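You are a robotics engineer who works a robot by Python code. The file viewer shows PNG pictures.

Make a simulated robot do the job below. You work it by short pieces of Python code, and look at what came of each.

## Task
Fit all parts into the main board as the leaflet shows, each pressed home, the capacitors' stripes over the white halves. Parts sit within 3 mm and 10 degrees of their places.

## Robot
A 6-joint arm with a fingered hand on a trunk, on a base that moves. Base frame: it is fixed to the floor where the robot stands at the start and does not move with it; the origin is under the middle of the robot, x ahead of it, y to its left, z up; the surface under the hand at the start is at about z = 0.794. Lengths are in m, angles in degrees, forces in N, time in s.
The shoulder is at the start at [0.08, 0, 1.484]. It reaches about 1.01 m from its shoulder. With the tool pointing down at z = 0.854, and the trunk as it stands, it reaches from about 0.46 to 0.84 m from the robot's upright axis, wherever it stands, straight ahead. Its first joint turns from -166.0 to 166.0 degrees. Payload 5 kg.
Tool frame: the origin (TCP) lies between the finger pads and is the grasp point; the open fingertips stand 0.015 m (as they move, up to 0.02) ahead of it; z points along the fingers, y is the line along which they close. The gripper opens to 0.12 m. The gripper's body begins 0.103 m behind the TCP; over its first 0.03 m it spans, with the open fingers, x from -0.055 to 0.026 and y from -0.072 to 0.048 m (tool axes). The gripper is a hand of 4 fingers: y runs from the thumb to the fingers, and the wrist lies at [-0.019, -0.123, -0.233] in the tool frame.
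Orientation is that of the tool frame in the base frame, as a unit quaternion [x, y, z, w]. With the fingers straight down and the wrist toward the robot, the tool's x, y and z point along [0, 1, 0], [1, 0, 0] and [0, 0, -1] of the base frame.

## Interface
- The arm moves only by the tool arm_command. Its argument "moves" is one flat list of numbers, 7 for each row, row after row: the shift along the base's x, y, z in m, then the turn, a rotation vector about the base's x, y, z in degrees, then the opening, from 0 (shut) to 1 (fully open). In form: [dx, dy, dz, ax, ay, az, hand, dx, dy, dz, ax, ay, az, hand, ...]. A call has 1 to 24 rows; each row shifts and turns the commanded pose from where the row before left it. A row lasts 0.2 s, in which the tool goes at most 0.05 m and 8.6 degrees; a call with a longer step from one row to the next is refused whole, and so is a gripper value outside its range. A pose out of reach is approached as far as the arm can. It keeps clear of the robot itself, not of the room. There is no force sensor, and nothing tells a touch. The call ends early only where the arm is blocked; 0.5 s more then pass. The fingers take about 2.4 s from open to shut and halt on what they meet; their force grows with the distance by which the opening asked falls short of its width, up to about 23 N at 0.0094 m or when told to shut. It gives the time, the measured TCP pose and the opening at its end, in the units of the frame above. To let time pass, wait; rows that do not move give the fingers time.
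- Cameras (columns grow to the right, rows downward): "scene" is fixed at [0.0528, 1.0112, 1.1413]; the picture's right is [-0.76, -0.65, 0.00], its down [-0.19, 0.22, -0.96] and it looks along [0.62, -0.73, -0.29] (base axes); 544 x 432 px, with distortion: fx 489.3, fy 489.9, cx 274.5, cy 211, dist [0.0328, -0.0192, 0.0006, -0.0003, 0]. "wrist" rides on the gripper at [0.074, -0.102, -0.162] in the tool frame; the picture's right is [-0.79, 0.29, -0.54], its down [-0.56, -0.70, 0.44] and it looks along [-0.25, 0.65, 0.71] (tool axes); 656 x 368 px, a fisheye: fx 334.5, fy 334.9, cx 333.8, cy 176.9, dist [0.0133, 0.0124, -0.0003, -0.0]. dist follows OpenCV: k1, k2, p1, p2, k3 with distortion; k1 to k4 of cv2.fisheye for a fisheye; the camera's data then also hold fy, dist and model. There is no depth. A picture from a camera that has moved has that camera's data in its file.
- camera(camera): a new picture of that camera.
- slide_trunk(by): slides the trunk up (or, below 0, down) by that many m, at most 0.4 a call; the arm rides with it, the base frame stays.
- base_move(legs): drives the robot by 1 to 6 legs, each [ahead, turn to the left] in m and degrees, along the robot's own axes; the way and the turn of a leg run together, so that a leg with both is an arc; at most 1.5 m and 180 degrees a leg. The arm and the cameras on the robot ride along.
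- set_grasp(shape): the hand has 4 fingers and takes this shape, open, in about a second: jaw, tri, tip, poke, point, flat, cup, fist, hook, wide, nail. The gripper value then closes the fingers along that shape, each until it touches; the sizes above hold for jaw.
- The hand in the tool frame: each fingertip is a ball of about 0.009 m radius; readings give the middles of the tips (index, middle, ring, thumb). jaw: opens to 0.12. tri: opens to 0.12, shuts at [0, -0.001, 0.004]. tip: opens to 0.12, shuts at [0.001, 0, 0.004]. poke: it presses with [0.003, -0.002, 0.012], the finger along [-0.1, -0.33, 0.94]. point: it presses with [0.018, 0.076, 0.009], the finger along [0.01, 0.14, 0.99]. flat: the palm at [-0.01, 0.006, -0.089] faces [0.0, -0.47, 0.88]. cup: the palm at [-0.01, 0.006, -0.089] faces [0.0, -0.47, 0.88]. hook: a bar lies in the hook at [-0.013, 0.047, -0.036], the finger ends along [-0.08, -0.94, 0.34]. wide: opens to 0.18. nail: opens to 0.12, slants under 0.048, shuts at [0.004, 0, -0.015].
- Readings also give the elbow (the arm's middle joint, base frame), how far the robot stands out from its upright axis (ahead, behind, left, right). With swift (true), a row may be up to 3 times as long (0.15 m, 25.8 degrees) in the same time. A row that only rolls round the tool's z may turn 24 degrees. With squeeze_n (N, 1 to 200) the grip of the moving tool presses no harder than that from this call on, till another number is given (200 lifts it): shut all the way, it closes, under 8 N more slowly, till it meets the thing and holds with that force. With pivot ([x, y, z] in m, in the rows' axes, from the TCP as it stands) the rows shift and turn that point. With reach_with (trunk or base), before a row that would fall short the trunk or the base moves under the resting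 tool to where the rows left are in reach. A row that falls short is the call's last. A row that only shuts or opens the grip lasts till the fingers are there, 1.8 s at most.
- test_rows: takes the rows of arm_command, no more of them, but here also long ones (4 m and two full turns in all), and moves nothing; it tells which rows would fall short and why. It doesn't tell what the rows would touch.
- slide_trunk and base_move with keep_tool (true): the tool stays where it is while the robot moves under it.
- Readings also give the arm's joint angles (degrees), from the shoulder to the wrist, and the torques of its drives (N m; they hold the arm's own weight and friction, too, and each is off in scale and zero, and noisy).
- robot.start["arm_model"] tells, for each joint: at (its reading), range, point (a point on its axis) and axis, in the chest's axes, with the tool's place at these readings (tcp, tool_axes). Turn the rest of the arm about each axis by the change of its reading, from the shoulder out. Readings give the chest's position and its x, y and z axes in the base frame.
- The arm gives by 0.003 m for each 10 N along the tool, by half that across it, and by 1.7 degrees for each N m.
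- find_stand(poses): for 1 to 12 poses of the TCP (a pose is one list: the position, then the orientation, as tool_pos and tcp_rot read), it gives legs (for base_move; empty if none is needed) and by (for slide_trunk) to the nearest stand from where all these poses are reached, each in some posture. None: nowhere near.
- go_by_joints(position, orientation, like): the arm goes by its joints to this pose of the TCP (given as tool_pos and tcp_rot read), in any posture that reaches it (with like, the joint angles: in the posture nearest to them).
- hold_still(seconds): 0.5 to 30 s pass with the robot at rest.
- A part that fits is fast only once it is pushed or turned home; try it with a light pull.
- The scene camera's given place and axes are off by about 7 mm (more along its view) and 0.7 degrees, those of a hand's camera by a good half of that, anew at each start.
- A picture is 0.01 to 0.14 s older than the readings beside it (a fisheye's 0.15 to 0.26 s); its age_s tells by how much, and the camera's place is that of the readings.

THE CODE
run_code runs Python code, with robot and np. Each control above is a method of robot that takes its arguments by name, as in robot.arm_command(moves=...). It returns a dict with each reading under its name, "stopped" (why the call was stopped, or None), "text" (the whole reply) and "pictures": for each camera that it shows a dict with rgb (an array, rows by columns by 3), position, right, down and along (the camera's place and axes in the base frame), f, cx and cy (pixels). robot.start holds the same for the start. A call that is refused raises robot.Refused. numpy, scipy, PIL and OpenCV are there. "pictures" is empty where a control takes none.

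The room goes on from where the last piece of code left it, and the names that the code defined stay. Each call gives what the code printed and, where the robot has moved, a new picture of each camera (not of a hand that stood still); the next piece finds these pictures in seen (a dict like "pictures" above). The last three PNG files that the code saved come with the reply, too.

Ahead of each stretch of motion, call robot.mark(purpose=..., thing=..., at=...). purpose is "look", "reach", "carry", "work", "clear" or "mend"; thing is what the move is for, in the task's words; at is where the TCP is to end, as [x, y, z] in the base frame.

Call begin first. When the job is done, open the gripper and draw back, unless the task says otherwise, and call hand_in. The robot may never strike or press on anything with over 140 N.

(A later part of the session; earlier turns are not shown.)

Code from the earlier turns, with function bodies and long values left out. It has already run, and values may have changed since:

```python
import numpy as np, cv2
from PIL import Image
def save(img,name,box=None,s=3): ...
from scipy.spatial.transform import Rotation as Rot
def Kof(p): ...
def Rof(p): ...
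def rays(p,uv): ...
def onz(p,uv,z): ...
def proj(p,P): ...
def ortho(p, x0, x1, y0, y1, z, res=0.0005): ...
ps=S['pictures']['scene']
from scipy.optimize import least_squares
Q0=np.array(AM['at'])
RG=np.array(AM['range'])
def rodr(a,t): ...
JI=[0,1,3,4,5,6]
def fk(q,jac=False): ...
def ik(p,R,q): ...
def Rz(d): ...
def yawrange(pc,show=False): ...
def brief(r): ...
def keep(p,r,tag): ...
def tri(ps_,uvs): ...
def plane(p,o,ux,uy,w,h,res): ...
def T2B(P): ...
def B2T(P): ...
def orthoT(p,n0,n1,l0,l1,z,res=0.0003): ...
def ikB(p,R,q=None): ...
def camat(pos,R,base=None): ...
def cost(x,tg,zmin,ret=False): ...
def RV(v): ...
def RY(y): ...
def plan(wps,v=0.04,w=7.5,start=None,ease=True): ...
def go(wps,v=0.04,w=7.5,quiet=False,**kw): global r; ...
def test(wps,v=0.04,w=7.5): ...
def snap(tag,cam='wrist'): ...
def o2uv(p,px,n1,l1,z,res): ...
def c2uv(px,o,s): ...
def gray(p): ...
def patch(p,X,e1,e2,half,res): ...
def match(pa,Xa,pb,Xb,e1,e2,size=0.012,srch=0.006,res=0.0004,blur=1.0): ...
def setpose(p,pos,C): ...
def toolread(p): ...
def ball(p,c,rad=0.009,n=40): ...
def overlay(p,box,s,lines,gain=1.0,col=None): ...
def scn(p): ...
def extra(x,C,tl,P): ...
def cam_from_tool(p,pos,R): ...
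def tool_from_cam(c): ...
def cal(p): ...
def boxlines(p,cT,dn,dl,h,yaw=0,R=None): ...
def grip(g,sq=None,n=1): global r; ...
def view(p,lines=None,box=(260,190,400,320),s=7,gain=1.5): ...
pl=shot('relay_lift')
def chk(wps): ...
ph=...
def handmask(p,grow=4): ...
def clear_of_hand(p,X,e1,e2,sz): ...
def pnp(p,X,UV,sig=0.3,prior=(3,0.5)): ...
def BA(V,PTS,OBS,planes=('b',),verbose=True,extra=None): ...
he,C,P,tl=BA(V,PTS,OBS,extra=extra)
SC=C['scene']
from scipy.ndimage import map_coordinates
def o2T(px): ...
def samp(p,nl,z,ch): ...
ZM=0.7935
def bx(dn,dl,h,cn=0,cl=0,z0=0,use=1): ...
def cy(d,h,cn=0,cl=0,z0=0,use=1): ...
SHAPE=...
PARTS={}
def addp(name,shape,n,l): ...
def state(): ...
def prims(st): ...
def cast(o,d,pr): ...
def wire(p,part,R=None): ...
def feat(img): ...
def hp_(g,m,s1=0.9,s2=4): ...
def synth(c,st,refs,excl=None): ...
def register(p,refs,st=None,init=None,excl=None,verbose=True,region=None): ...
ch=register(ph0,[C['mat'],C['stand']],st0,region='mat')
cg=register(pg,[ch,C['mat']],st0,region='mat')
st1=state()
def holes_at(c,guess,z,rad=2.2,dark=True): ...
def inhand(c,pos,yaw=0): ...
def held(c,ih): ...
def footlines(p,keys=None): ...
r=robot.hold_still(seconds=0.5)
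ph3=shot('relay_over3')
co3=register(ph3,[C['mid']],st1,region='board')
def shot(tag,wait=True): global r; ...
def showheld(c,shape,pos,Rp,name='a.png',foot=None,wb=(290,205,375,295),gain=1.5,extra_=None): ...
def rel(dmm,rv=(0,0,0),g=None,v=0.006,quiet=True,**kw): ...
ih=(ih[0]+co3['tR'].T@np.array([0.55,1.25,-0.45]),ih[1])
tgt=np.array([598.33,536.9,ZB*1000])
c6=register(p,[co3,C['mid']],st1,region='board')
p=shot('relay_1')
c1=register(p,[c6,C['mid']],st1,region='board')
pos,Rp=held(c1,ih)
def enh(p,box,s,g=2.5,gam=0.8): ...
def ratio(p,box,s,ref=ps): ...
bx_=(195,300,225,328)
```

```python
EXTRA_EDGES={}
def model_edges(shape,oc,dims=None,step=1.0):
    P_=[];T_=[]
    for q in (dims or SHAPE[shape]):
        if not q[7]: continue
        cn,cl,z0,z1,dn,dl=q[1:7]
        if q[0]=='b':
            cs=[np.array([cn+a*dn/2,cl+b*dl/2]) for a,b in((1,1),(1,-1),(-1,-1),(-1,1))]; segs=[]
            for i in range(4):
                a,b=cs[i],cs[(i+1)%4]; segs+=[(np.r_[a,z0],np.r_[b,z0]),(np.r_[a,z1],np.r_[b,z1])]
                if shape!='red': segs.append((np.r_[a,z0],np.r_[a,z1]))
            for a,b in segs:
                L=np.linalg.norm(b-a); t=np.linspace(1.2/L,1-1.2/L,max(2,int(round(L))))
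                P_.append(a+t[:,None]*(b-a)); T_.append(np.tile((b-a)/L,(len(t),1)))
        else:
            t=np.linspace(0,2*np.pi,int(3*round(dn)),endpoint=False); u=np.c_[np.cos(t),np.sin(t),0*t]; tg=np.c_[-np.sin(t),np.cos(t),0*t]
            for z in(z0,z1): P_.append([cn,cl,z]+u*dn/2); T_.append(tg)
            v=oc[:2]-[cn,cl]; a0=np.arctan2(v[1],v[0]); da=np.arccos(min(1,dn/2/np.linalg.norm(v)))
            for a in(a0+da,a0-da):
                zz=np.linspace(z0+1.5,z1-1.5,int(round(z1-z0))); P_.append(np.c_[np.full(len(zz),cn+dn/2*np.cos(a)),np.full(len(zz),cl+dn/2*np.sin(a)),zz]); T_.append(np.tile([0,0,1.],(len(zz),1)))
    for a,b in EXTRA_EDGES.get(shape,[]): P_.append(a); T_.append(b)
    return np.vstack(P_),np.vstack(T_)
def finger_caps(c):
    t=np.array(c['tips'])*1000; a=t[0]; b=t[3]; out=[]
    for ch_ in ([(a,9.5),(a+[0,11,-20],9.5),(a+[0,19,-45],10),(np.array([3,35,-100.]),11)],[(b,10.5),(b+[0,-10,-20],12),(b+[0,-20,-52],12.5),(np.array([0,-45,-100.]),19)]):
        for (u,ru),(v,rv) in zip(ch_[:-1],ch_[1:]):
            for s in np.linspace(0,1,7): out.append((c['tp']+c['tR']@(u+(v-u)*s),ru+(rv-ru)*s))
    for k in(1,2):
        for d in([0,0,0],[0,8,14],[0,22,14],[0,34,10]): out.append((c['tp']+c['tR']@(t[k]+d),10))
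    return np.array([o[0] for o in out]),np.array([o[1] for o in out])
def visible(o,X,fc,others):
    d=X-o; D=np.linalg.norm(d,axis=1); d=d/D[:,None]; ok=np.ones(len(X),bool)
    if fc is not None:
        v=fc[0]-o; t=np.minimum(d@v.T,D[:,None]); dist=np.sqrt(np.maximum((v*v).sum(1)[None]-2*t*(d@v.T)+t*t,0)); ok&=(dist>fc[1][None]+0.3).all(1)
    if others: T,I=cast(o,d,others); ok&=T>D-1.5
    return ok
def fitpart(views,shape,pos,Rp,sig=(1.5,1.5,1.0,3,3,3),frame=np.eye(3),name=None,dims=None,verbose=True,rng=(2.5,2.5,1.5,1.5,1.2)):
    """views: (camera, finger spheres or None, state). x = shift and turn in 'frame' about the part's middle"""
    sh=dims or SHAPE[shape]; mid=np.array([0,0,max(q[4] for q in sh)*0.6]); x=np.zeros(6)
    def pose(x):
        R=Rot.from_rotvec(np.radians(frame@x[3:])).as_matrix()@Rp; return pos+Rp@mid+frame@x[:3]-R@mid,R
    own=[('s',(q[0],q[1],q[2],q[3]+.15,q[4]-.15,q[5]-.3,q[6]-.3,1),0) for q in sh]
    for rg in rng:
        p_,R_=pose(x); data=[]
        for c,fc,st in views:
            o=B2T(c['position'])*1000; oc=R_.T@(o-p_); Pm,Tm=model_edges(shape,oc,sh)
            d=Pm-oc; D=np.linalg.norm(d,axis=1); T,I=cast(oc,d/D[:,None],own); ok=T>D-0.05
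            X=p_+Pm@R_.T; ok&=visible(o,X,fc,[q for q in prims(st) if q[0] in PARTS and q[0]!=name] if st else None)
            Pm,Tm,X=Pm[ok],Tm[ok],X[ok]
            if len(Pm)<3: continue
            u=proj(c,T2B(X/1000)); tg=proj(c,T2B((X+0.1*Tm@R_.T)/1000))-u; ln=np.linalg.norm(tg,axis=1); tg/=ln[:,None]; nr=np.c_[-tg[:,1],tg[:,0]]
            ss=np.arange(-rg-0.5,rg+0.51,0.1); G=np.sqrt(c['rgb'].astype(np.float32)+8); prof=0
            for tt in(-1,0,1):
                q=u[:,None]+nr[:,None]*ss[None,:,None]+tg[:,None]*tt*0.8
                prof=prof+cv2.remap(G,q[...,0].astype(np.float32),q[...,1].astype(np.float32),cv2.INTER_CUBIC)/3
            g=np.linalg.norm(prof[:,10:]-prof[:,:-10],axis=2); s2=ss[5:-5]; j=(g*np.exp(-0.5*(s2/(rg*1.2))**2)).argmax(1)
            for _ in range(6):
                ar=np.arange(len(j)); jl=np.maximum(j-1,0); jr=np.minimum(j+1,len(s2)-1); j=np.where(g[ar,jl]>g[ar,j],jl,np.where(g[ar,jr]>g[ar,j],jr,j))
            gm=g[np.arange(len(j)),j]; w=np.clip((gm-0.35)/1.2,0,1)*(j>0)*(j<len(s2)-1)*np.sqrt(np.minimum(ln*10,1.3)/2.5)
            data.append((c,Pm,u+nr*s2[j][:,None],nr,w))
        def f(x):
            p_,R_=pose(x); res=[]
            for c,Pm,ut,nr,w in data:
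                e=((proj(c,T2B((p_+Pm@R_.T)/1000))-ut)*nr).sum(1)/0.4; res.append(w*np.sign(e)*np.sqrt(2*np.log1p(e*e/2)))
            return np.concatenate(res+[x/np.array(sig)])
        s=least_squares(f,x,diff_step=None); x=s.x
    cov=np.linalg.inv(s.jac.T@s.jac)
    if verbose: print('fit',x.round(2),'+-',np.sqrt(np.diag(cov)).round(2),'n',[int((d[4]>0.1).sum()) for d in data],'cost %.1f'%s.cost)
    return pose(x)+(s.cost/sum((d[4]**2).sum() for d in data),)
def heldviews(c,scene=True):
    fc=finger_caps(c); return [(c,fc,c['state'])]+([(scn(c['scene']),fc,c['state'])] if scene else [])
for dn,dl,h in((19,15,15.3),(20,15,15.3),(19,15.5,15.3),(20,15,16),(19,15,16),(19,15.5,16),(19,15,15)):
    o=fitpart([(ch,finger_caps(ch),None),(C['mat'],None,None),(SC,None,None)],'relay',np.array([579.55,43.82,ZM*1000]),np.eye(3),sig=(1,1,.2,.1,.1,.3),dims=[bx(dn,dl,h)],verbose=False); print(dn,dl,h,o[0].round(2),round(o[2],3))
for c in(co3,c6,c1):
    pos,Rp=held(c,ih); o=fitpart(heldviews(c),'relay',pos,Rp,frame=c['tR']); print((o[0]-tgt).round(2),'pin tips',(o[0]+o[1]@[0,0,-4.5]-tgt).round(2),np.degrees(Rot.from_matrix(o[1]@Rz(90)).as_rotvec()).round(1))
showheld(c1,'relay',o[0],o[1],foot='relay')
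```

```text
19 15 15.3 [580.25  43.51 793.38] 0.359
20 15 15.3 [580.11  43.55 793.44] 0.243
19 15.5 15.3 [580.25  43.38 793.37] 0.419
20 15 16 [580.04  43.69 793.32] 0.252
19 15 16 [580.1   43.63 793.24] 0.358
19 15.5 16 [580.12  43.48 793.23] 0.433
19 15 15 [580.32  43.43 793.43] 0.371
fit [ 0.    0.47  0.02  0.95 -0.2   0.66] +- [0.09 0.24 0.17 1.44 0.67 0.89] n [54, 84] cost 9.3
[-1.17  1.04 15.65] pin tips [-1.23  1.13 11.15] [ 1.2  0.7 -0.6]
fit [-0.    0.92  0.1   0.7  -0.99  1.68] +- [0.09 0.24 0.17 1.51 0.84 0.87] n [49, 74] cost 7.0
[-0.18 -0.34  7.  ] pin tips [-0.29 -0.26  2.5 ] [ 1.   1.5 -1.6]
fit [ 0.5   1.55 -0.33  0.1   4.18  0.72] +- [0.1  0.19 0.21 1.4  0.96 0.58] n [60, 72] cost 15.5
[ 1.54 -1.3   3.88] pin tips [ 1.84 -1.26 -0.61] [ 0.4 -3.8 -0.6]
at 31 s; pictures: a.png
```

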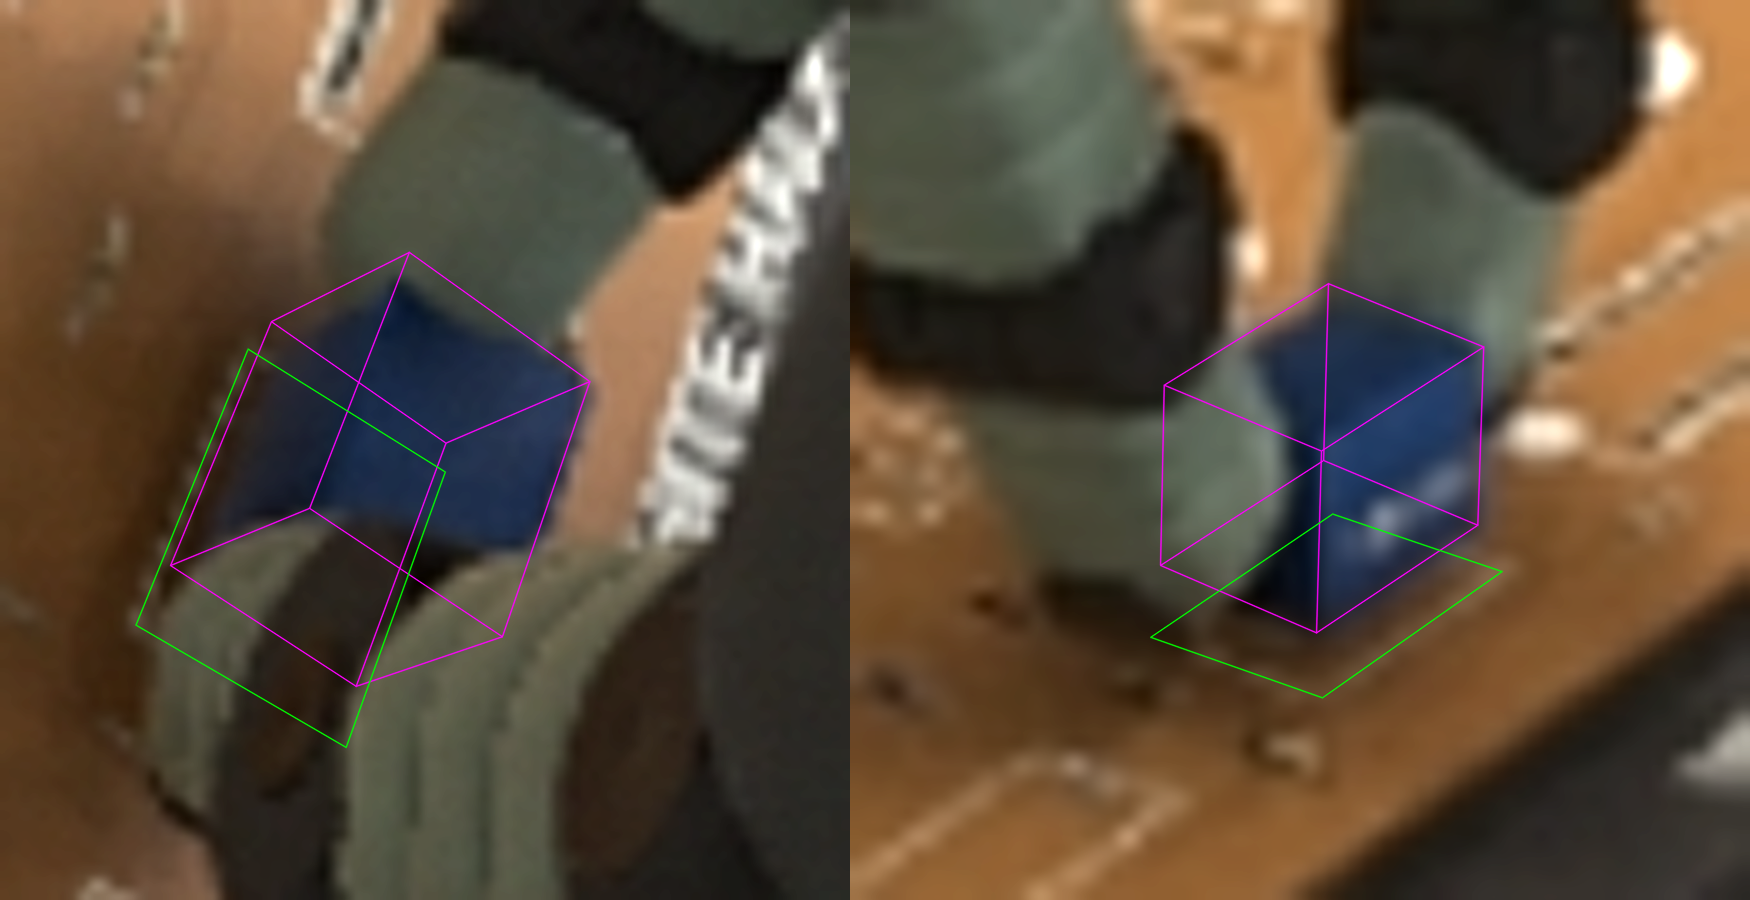

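```python
SHAPE['relay']=[bx(20,15,15.5)]
for c in(co3,c6):
    pos,Rp=held(c,ih); o=fitpart(heldviews(c),'relay',pos,Rp,frame=c['tR'],sig=(1,1,.5,1,1,2)); print((o[0]-tgt).round(2),np.degrees(Rot.from_matrix(o[1]@Rz(90)).as_rotvec()).round(1))
rel([0,0,-3],v=0.002,quiet=False); p=shot('relay_p'); c2=register(p,[c6,C['mid']],st1,region='board')
pos,Rp=held(c2,ih); print('off',(pos-tgt).round(2),np.degrees(Rot.from_matrix(Rp@Rz(90)).as_rotvec()).round(2),r['fingertips'],r['joint torques'])
showheld(c2,'relay',pos,Rp,foot='relay')
```

```text
fit [-0.11 -0.02  0.08  0.6  -0.19 -0.68] +- [0.08 0.19 0.16 0.83 0.53 0.74] n [55, 88] cost 9.5
[-1.28  1.48 15.59] [0.8 0.7 0.7]
fit [-0.05  0.36  0.22  0.22 -0.54  0.39] +- [0.09 0.23 0.16 0.85 0.6  0.76] n [48, 77] cost 9.0
[-0.16  0.14  6.87] [ 0.5  1.  -0.3]
t 31.6 T [0.5988 0.5326 0.8189] err mm [0.5 1.3 1.7] deg [-0.01 -0.11  0.12] w 0.018 tau [1.54, 14.31, -2.94, 7.94, -0.58, -0.28, 0.16]
relay_p ncc 0.99 n 27531 last 0.03 tool [598.15 534.7  819.34] vis-cmd [-0.18  3.44  2.1 ] deg [0.26 0.08 0.03]
off [0.18 0.23 0.91] [0.33 0.36 0.13] [[0.0023, 0.0149, 0.0043], [-0.0109, -0.0027, -0.069], [-0.0334, -0.005, -0.0781], [0.0006, -0.0187, 0.0031]] [2.36, 14.35, -2.88, 7.77, -0.7, -0.4, 0.12]
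at 32 s; pictures: scene, wrist, a.png
```

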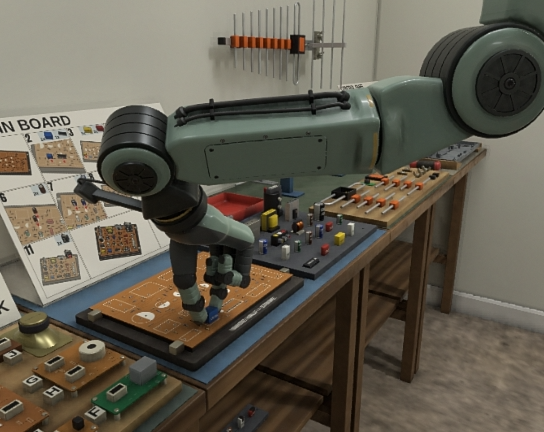

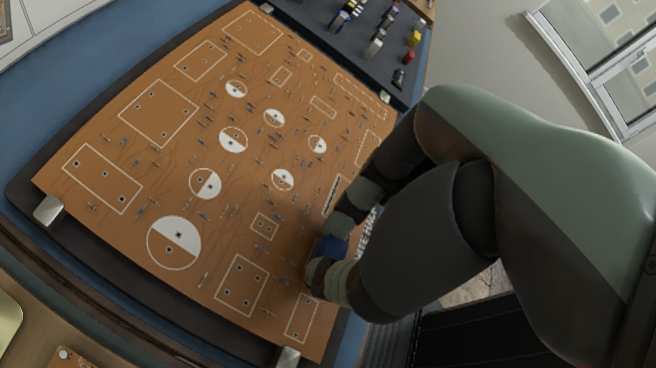

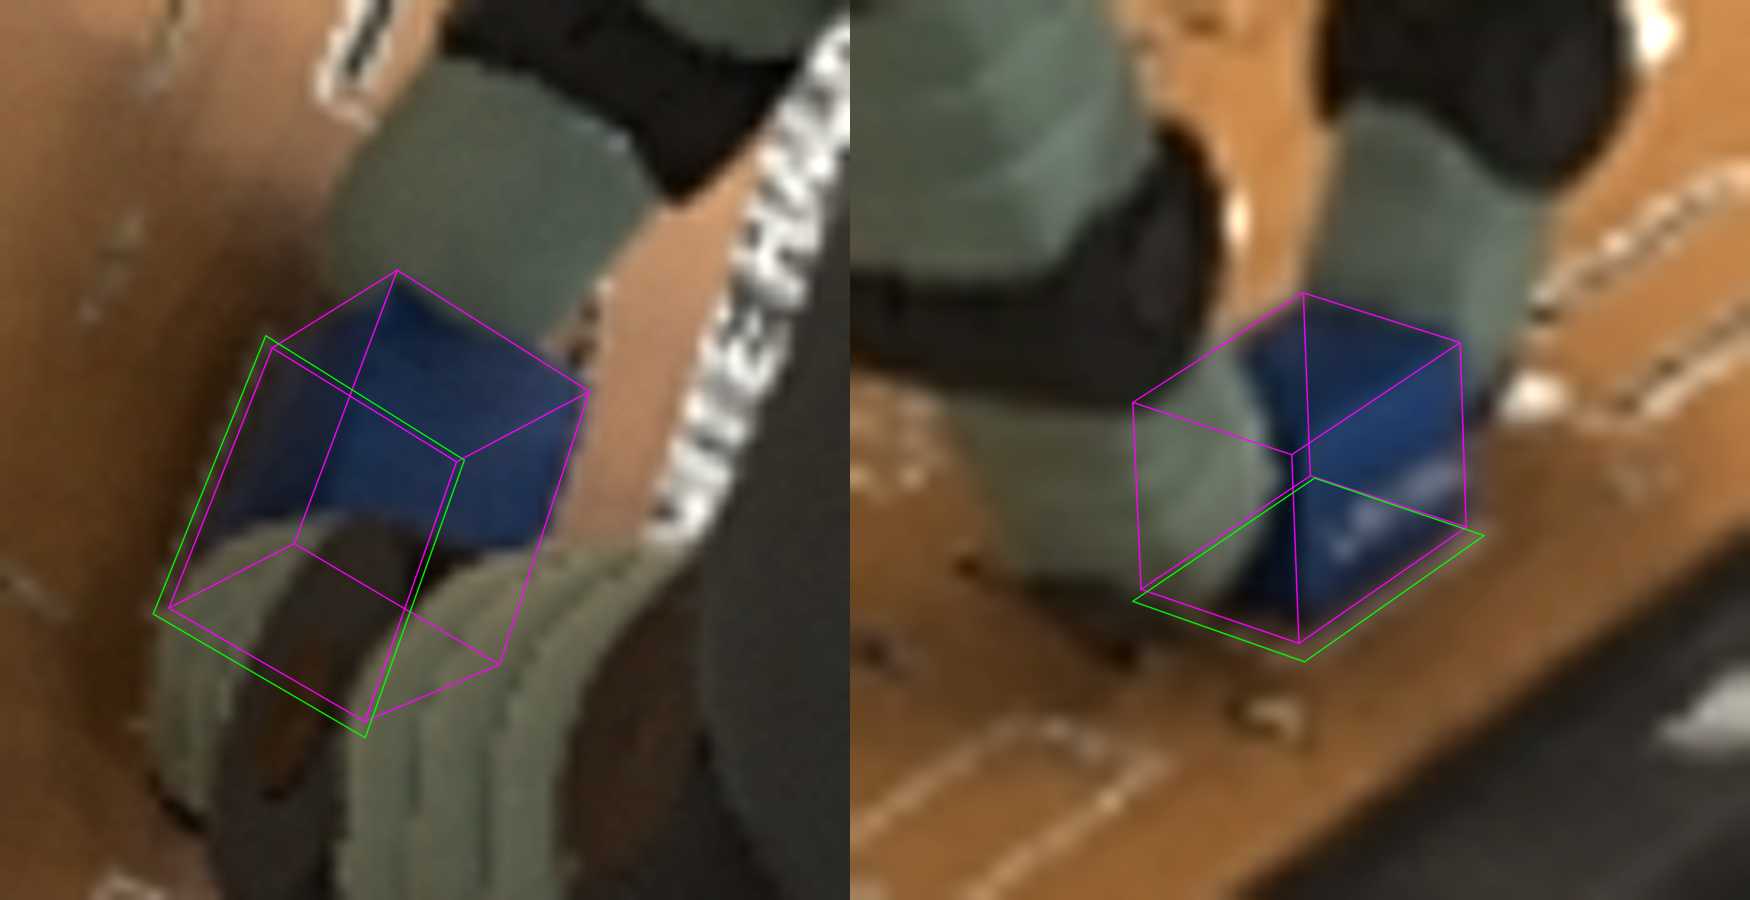

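```python
rel([0,0,-4],v=0.002,quiet=False); p=shot('relay_home'); c3=register(p,[c2,C['mid']],st1,region='board')
pos,Rp=held(c3,ih); print('off',(pos-tgt).round(2),r['fingertips'],r['joint torques'])
showheld(c3,'relay',pos,Rp,foot='relay')
```

```text
t 32.6 T [0.5999 0.5331 0.818 ] err mm [1.6 1.9 4.8] deg [ 0.1  -0.24  0.12] w 0.018 tau [2.5, 13.05, -2.59, 5.71, -0.29, -0.14, 0.03]
relay_home ncc 0.99 n 27613 last 0.07 tool [598.44 534.87 817.93] vis-cmd [0.11 3.6  4.7 ] deg [ 0.23  0.02 -0.02]
off [ 0.48  0.39 -0.49] [[0.0023, 0.0149, 0.0043], [-0.0109, -0.0027, -0.069], [-0.0334, -0.005, -0.0781], [0.0006, -0.0187, 0.0031]] [2.22, 12.91, -2.74, 5.98, -0.24, -0.08, 0.01]
at 33 s; pictures: scene, wrist, a.png
```

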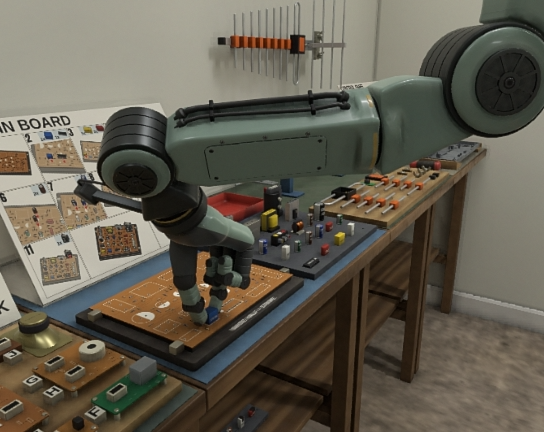

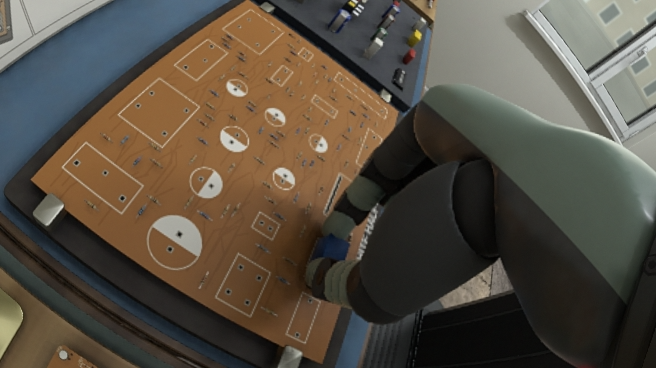

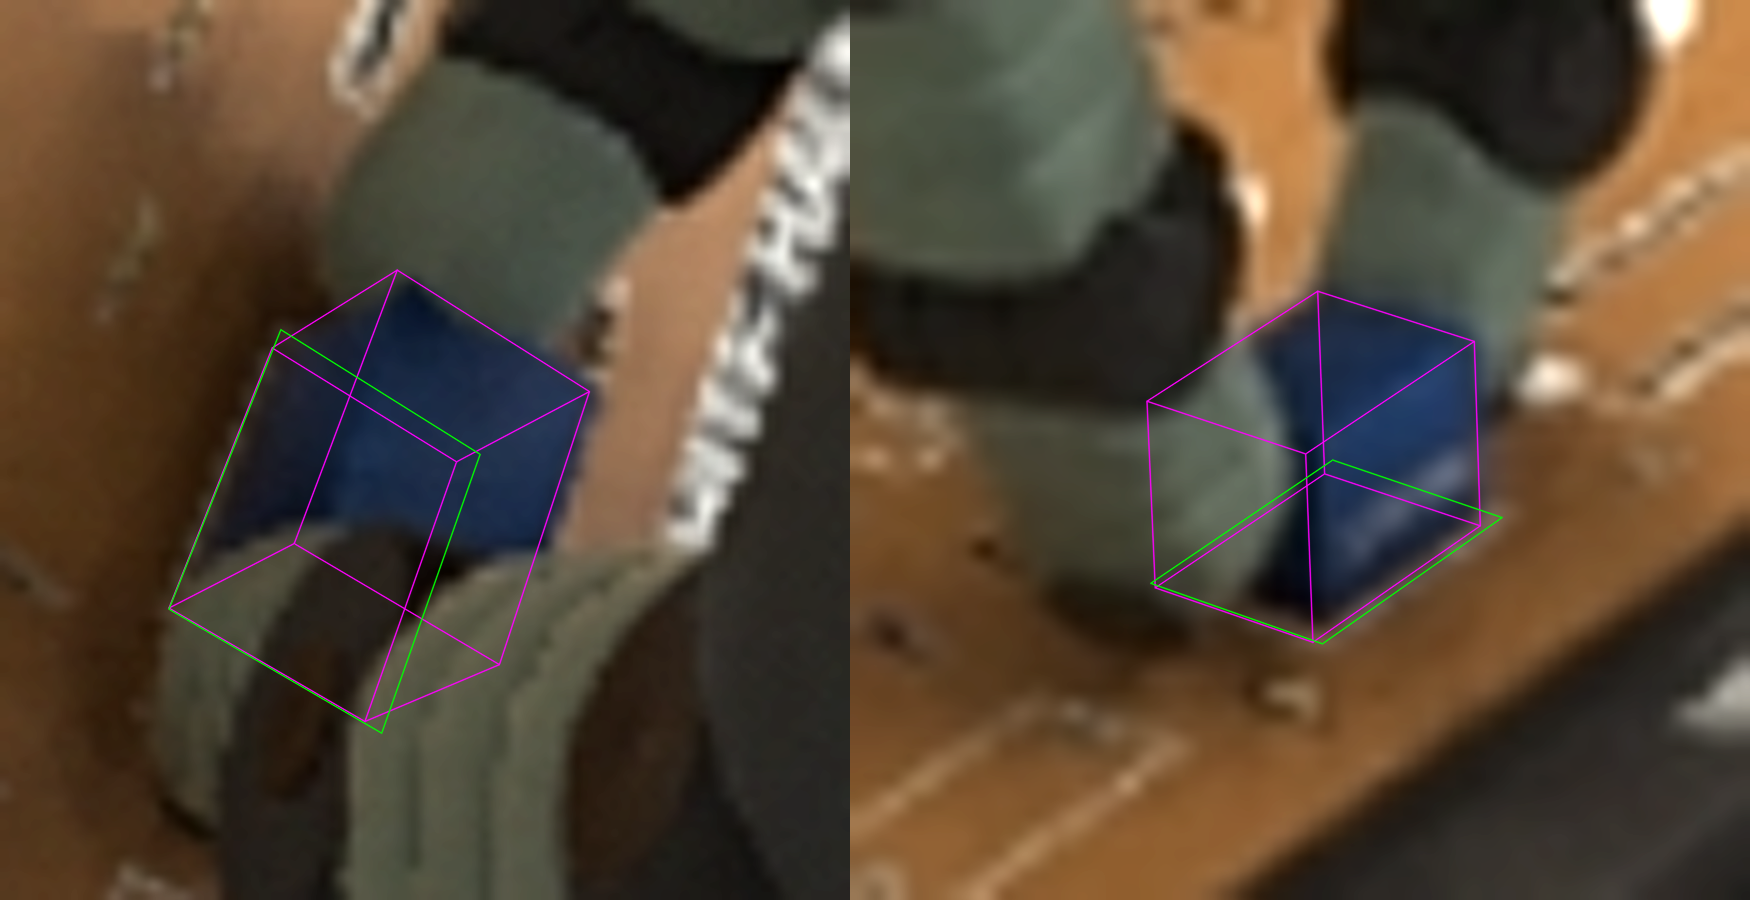

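```python
rel([0,0,8.3],v=0.004,quiet=False); p=shot('relay_pull'); c4=register(p,[c3,C['mid']],st1,region='board')
pos,Rp=held(c4,ih); print('off',(pos-tgt).round(2),r['fingertips'],r['joint torques'])
showheld(c4,'relay',pos,Rp,foot='relay')
```

```text
t 34.0 T [0.5992 0.5321 0.82  ] err mm [ 0.9  0.9 -1.5] deg [-0.11  0.01  0.24] w 0.0176 tau [2.21, 17.31, -2.38, 10.44, -1.77, -1.04, 0.16]
relay_pull ncc 0.99 n 27679 last 0.02 tool [598.19 534.3  819.44] vis-cmd [-0.14  3.03 -2.1 ] deg [ 0.22  0.28 -0.01]
off [ 0.17 -0.18  1.01] [[0.0023, 0.0149, 0.0043], [-0.0109, -0.0027, -0.069], [-0.0334, -0.005, -0.0781], [0.0006, -0.0187, 0.0031]] [2.6, 18.08, -3.05, 10.18, -1.67, -1.14, 0.18]
at 34 s; pictures: scene, wrist, a.png
```

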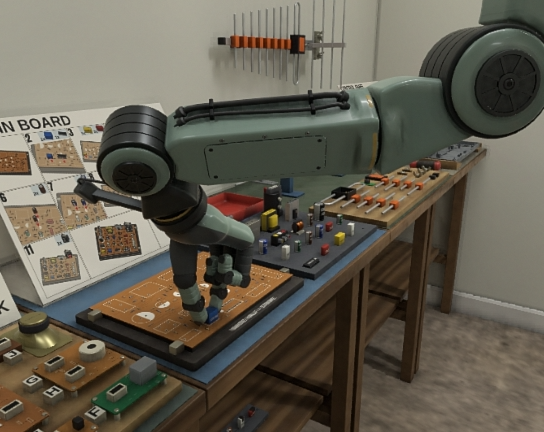

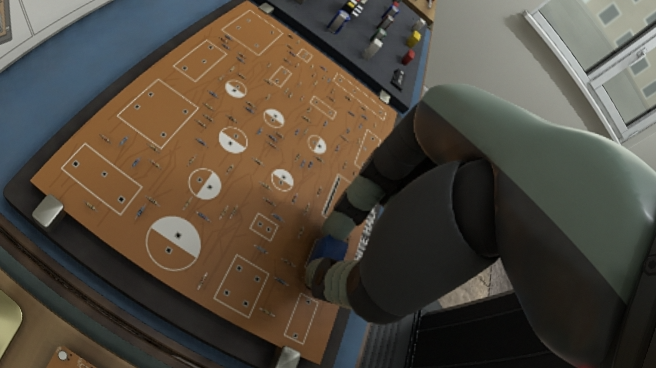

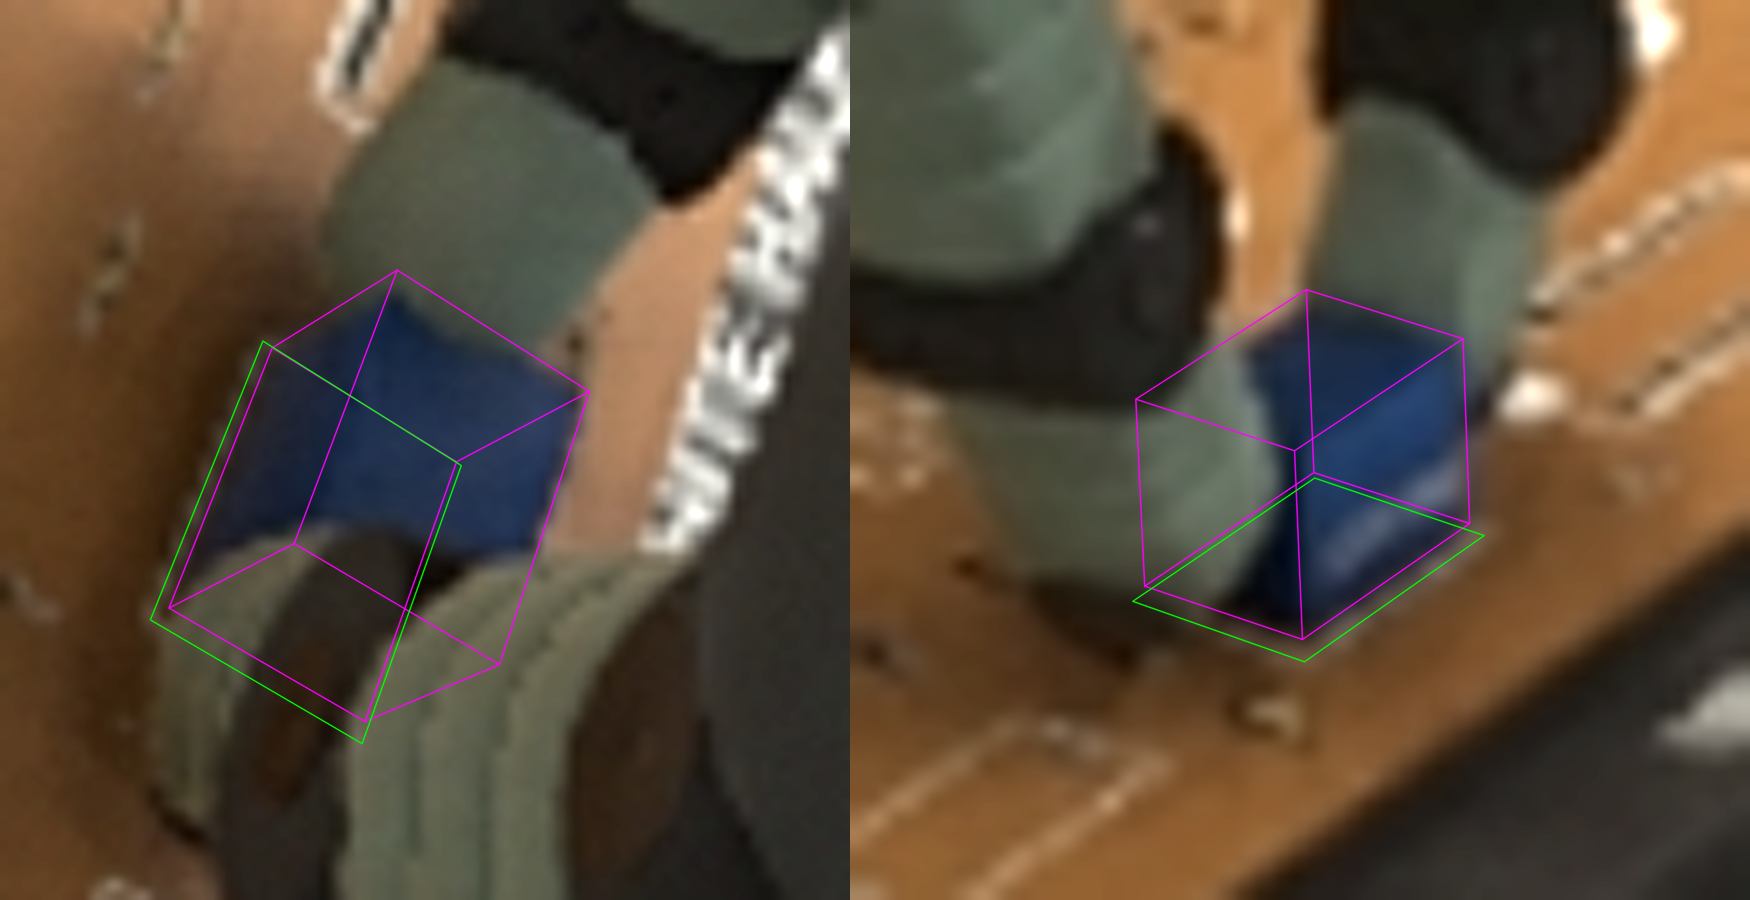

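```python
def shiftpx(a,b,box):
    A=cv2.GaussianBlur(np.log(a['rgb'].astype(np.float32)+20),(0,0),0.6); B=cv2.GaussianBlur(np.log(b['rgb'].astype(np.float32)+20),(0,0),0.6)
    yy,xx=np.mgrid[box[1]:box[3],box[0]:box[2]].astype(np.float32); t=A[box[1]:box[3],box[0]:box[2]]
    def f(x):
        w=np.stack([map_coordinates(B[...,k],[yy+x[1],xx+x[0]],order=3) for k in range(3)],-1); d=w-t; return (d-d.mean((0,1))).ravel()
    return least_squares(f,[0.01,0.01],diff_step=None,x_scale=1,jac=lambda x:np.stack([(f(x+e*0.05)-f(x-e*0.05))/0.1 for e in np.eye(2)],1)).x
for nm,c in(('1',c1),('p',c2),('pull',c4)): print(nm,shiftpx(c3['scene'],c['scene'],(210,312,218,321)).round(2))
robot.mark(purpose='clear',thing='blue relay',at=[float(x) for x in T2B((0.598,0.531,0.85))])
grip(0.26)
PARTS['relay'].update(p=tgt.copy(),yaw=-90.0,on='board')
rel([0,0,28],v=0.02,quiet=False); p=shot('relay_done'); c5=register(p,[c6,co3,C['mid']],region='board')
o=fitpart(heldviews(c5),'relay',tgt,Rz(-90),sig=(1,1,1,1,1,2),name='relay'); print((o[0]-tgt).round(2))
showheld(c5,'relay',tgt,Rz(-90),wb=(260,215,345,305))
```

```text
1 [ 0.02 -2.39]
p [ 0.17 -0.62]
pull [ 0.1  -0.09]
t 36.0 grip w 0.0338 tips [0.0007, 0.025, 0.0052] [-0.0003, -0.0259, 0.0031] err [ 0.5  0.3 -1.9] None
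t 36.8 T [0.5987 0.5321 0.8503] err mm [0.4 0.8 0.8] deg [-0.12 -0.11  0.24] w 0.034 tau [0.68, 18.0, -2.61, 10.01, -1.02, -0.35, 0.16]
relay_done ncc 0.99 n 24388 last 0.04 tool [597.55 534.24 850.17] vis-cmd [-0.78  2.98  0.63] deg [0.18 0.24 0.01]
fit [-0.19 -0.13  0.46  2.03 -0.49 -0.22] +- [0.07 0.1  0.16 0.52 0.44 0.51] n [107, 143] cost 21.1
[-0.11  0.2   0.47]
at 37 s; pictures: scene, wrist, a.png
```

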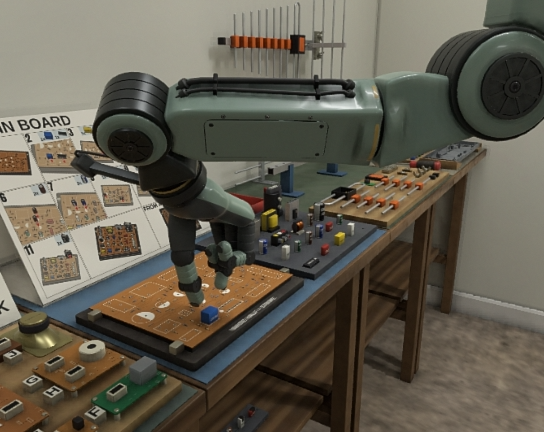

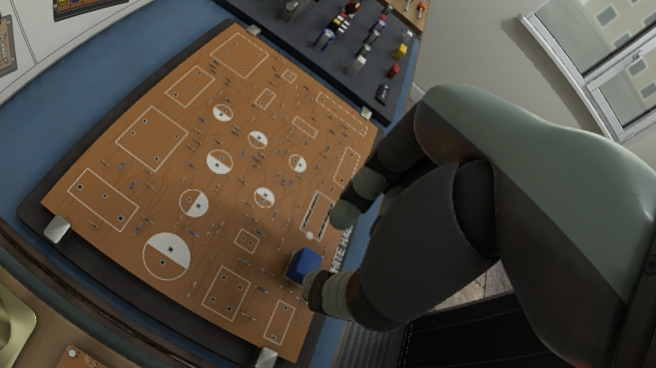

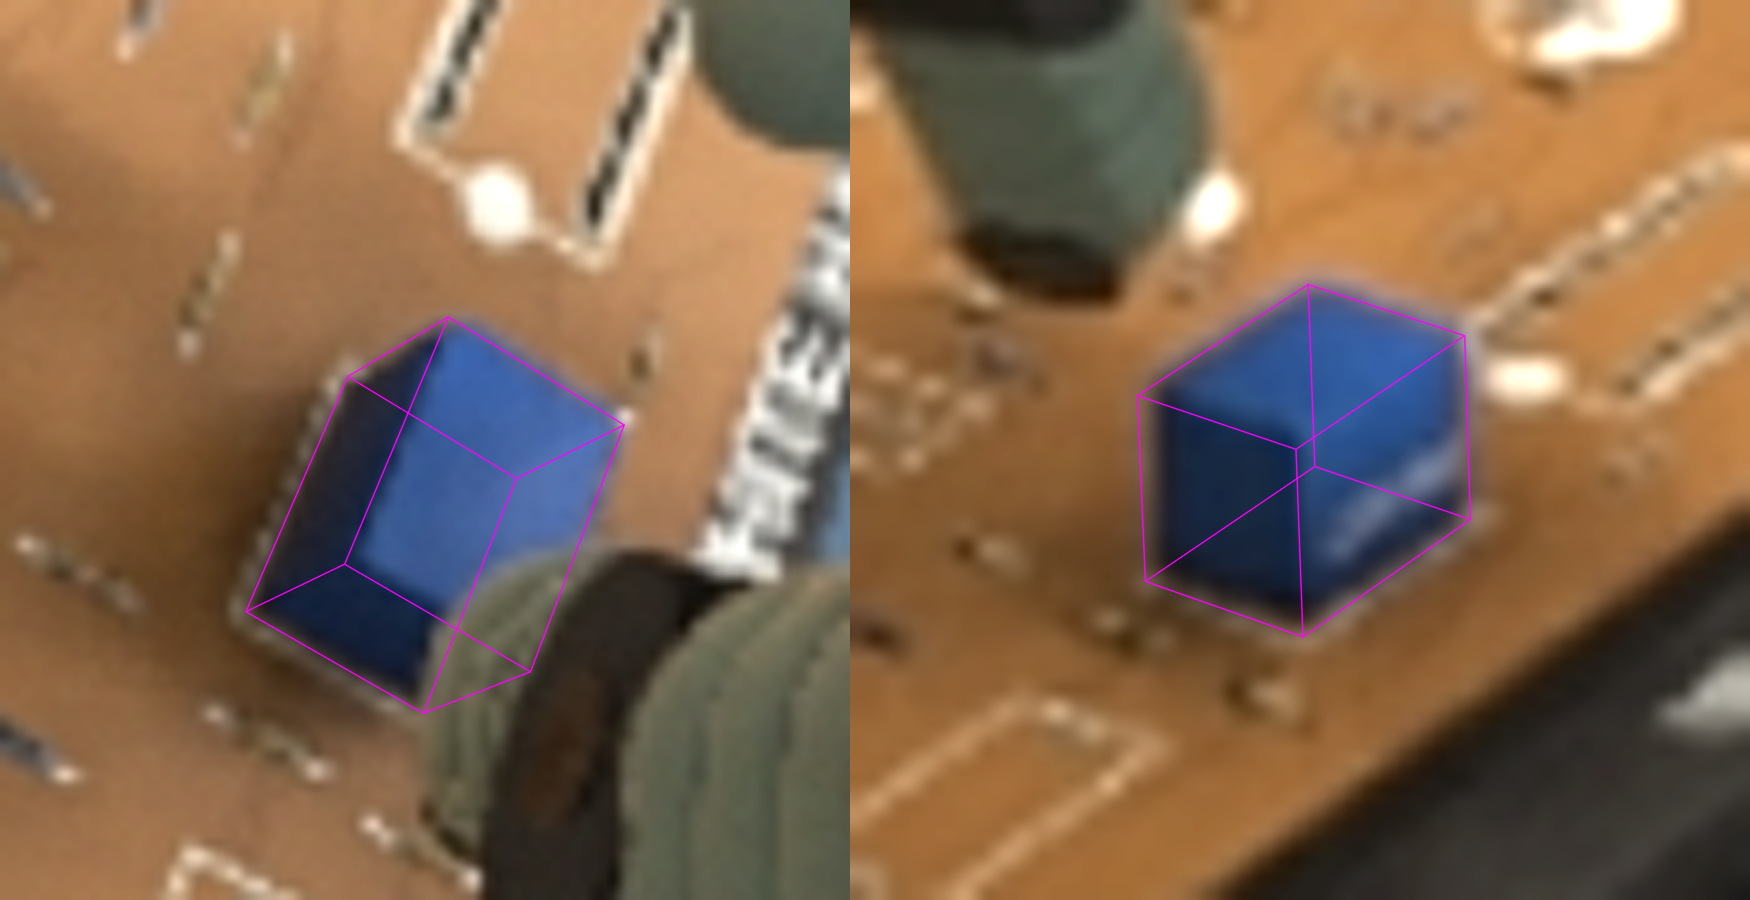

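```python
SHAPE['relay']=[bx(20,15,16)]
CH=np.array(r['chest position']); CHR=np.array(r['chest axes']).T
def margin(q): return min(min(q[i]-RG[i,0],RG[i,1]-q[i]) for i in JI if i!=3), q[3]
def RYT(y,tilt=0,pitch=0): return RY(y)@Rot.from_euler('yx',[tilt,pitch],degrees=True).as_matrix()
def reach(pT,yaw,dz=0,tilt=0,pitch=0):
    pc=CHR.T@(T2B(pT)-CH-[0,0,dz]); q,ok=ik(pc,CHR.T@RY(0),Q0)
    for s in np.linspace(0,1,int(abs(yaw)/15)+2)[1:]:
        q,ok=ik(pc,CHR.T@RYT(yaw*s,tilt*s,pitch*s),q)
        if not ok: return None
    return q
for nm,pT,yw in(('board',(0.6003,0.4876,0.818),180),('board',(0.6003,0.4876,0.818),-180),('mat',(0.58,0.2726,0.808),180),('mat',(0.58,0.2726,0.808),-180)):
    for dz in(-0.04,0,0.04,0.07):
        for tilt in(-15,0,15):
            q=reach(pT,yw,dz,tilt)
            if q is not None and margin(q)[0]>-6: print(nm,yw,dz,tilt,q.round(0),np.round(margin(q)))
Image.fromarray(np.hstack([enh(cg,(10,25,80,90),12,2.0),enh(c5['scene'],(298,250,326,274),32,2.0)[:780].copy()][:1])).save('a.png')
Image.fromarray(np.hstack([enh(c5['scene'],(298,250,326,274),30,2.0),enh(c5,(368,78,396,102),30,2.0)])).save('b.png')
Image.fromarray(np.clip(orthoT(ch,0.565,0.595,0.245,0.30,ZM+0.0046,0.00005)*2.2,0,255).astype(np.uint8)).save('c.png')
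```

```text
board 180 -0.04 -15 [  -8.   31.    0.   53.   20. -119. -172.] [-4. 53.]
board 180 -0.04 0 [ -13.   34.    0.   49.   10. -119. -163.] [-4. 49.]
board 180 -0.04 15 [ -19.   40.    0.   37.    1. -116. -155.] [-1. 37.]
board 180 0 -15 [  -8.   34.    0.   42.   19. -111. -175.] [-3. 42.]
board 180 0 0 [ -13.   37.    0.   36.    9. -109. -165.] [ 6. 36.]
mat 180 0 15 [   2.   29.    0.   47.  -13. -113. -176.] [-4. 47.]
mat -180 0 -15 [  14.   31.    0.   44.    4. -115.  163.] [-0. 44.]
mat -180 0 0 [   8.   29.    0.   49.   -4. -115.  173.] [-1. 49.]
mat -180 0.04 -15 [  14.   38.    0.   24.    4. -102.  162.] [10. 24.]
mat -180 0.04 0 [   8.   33.    0.   34.   -4. -104.  174.] [-2. 34.]
at 37 s; pictures: a.png, b.png, c.png
```

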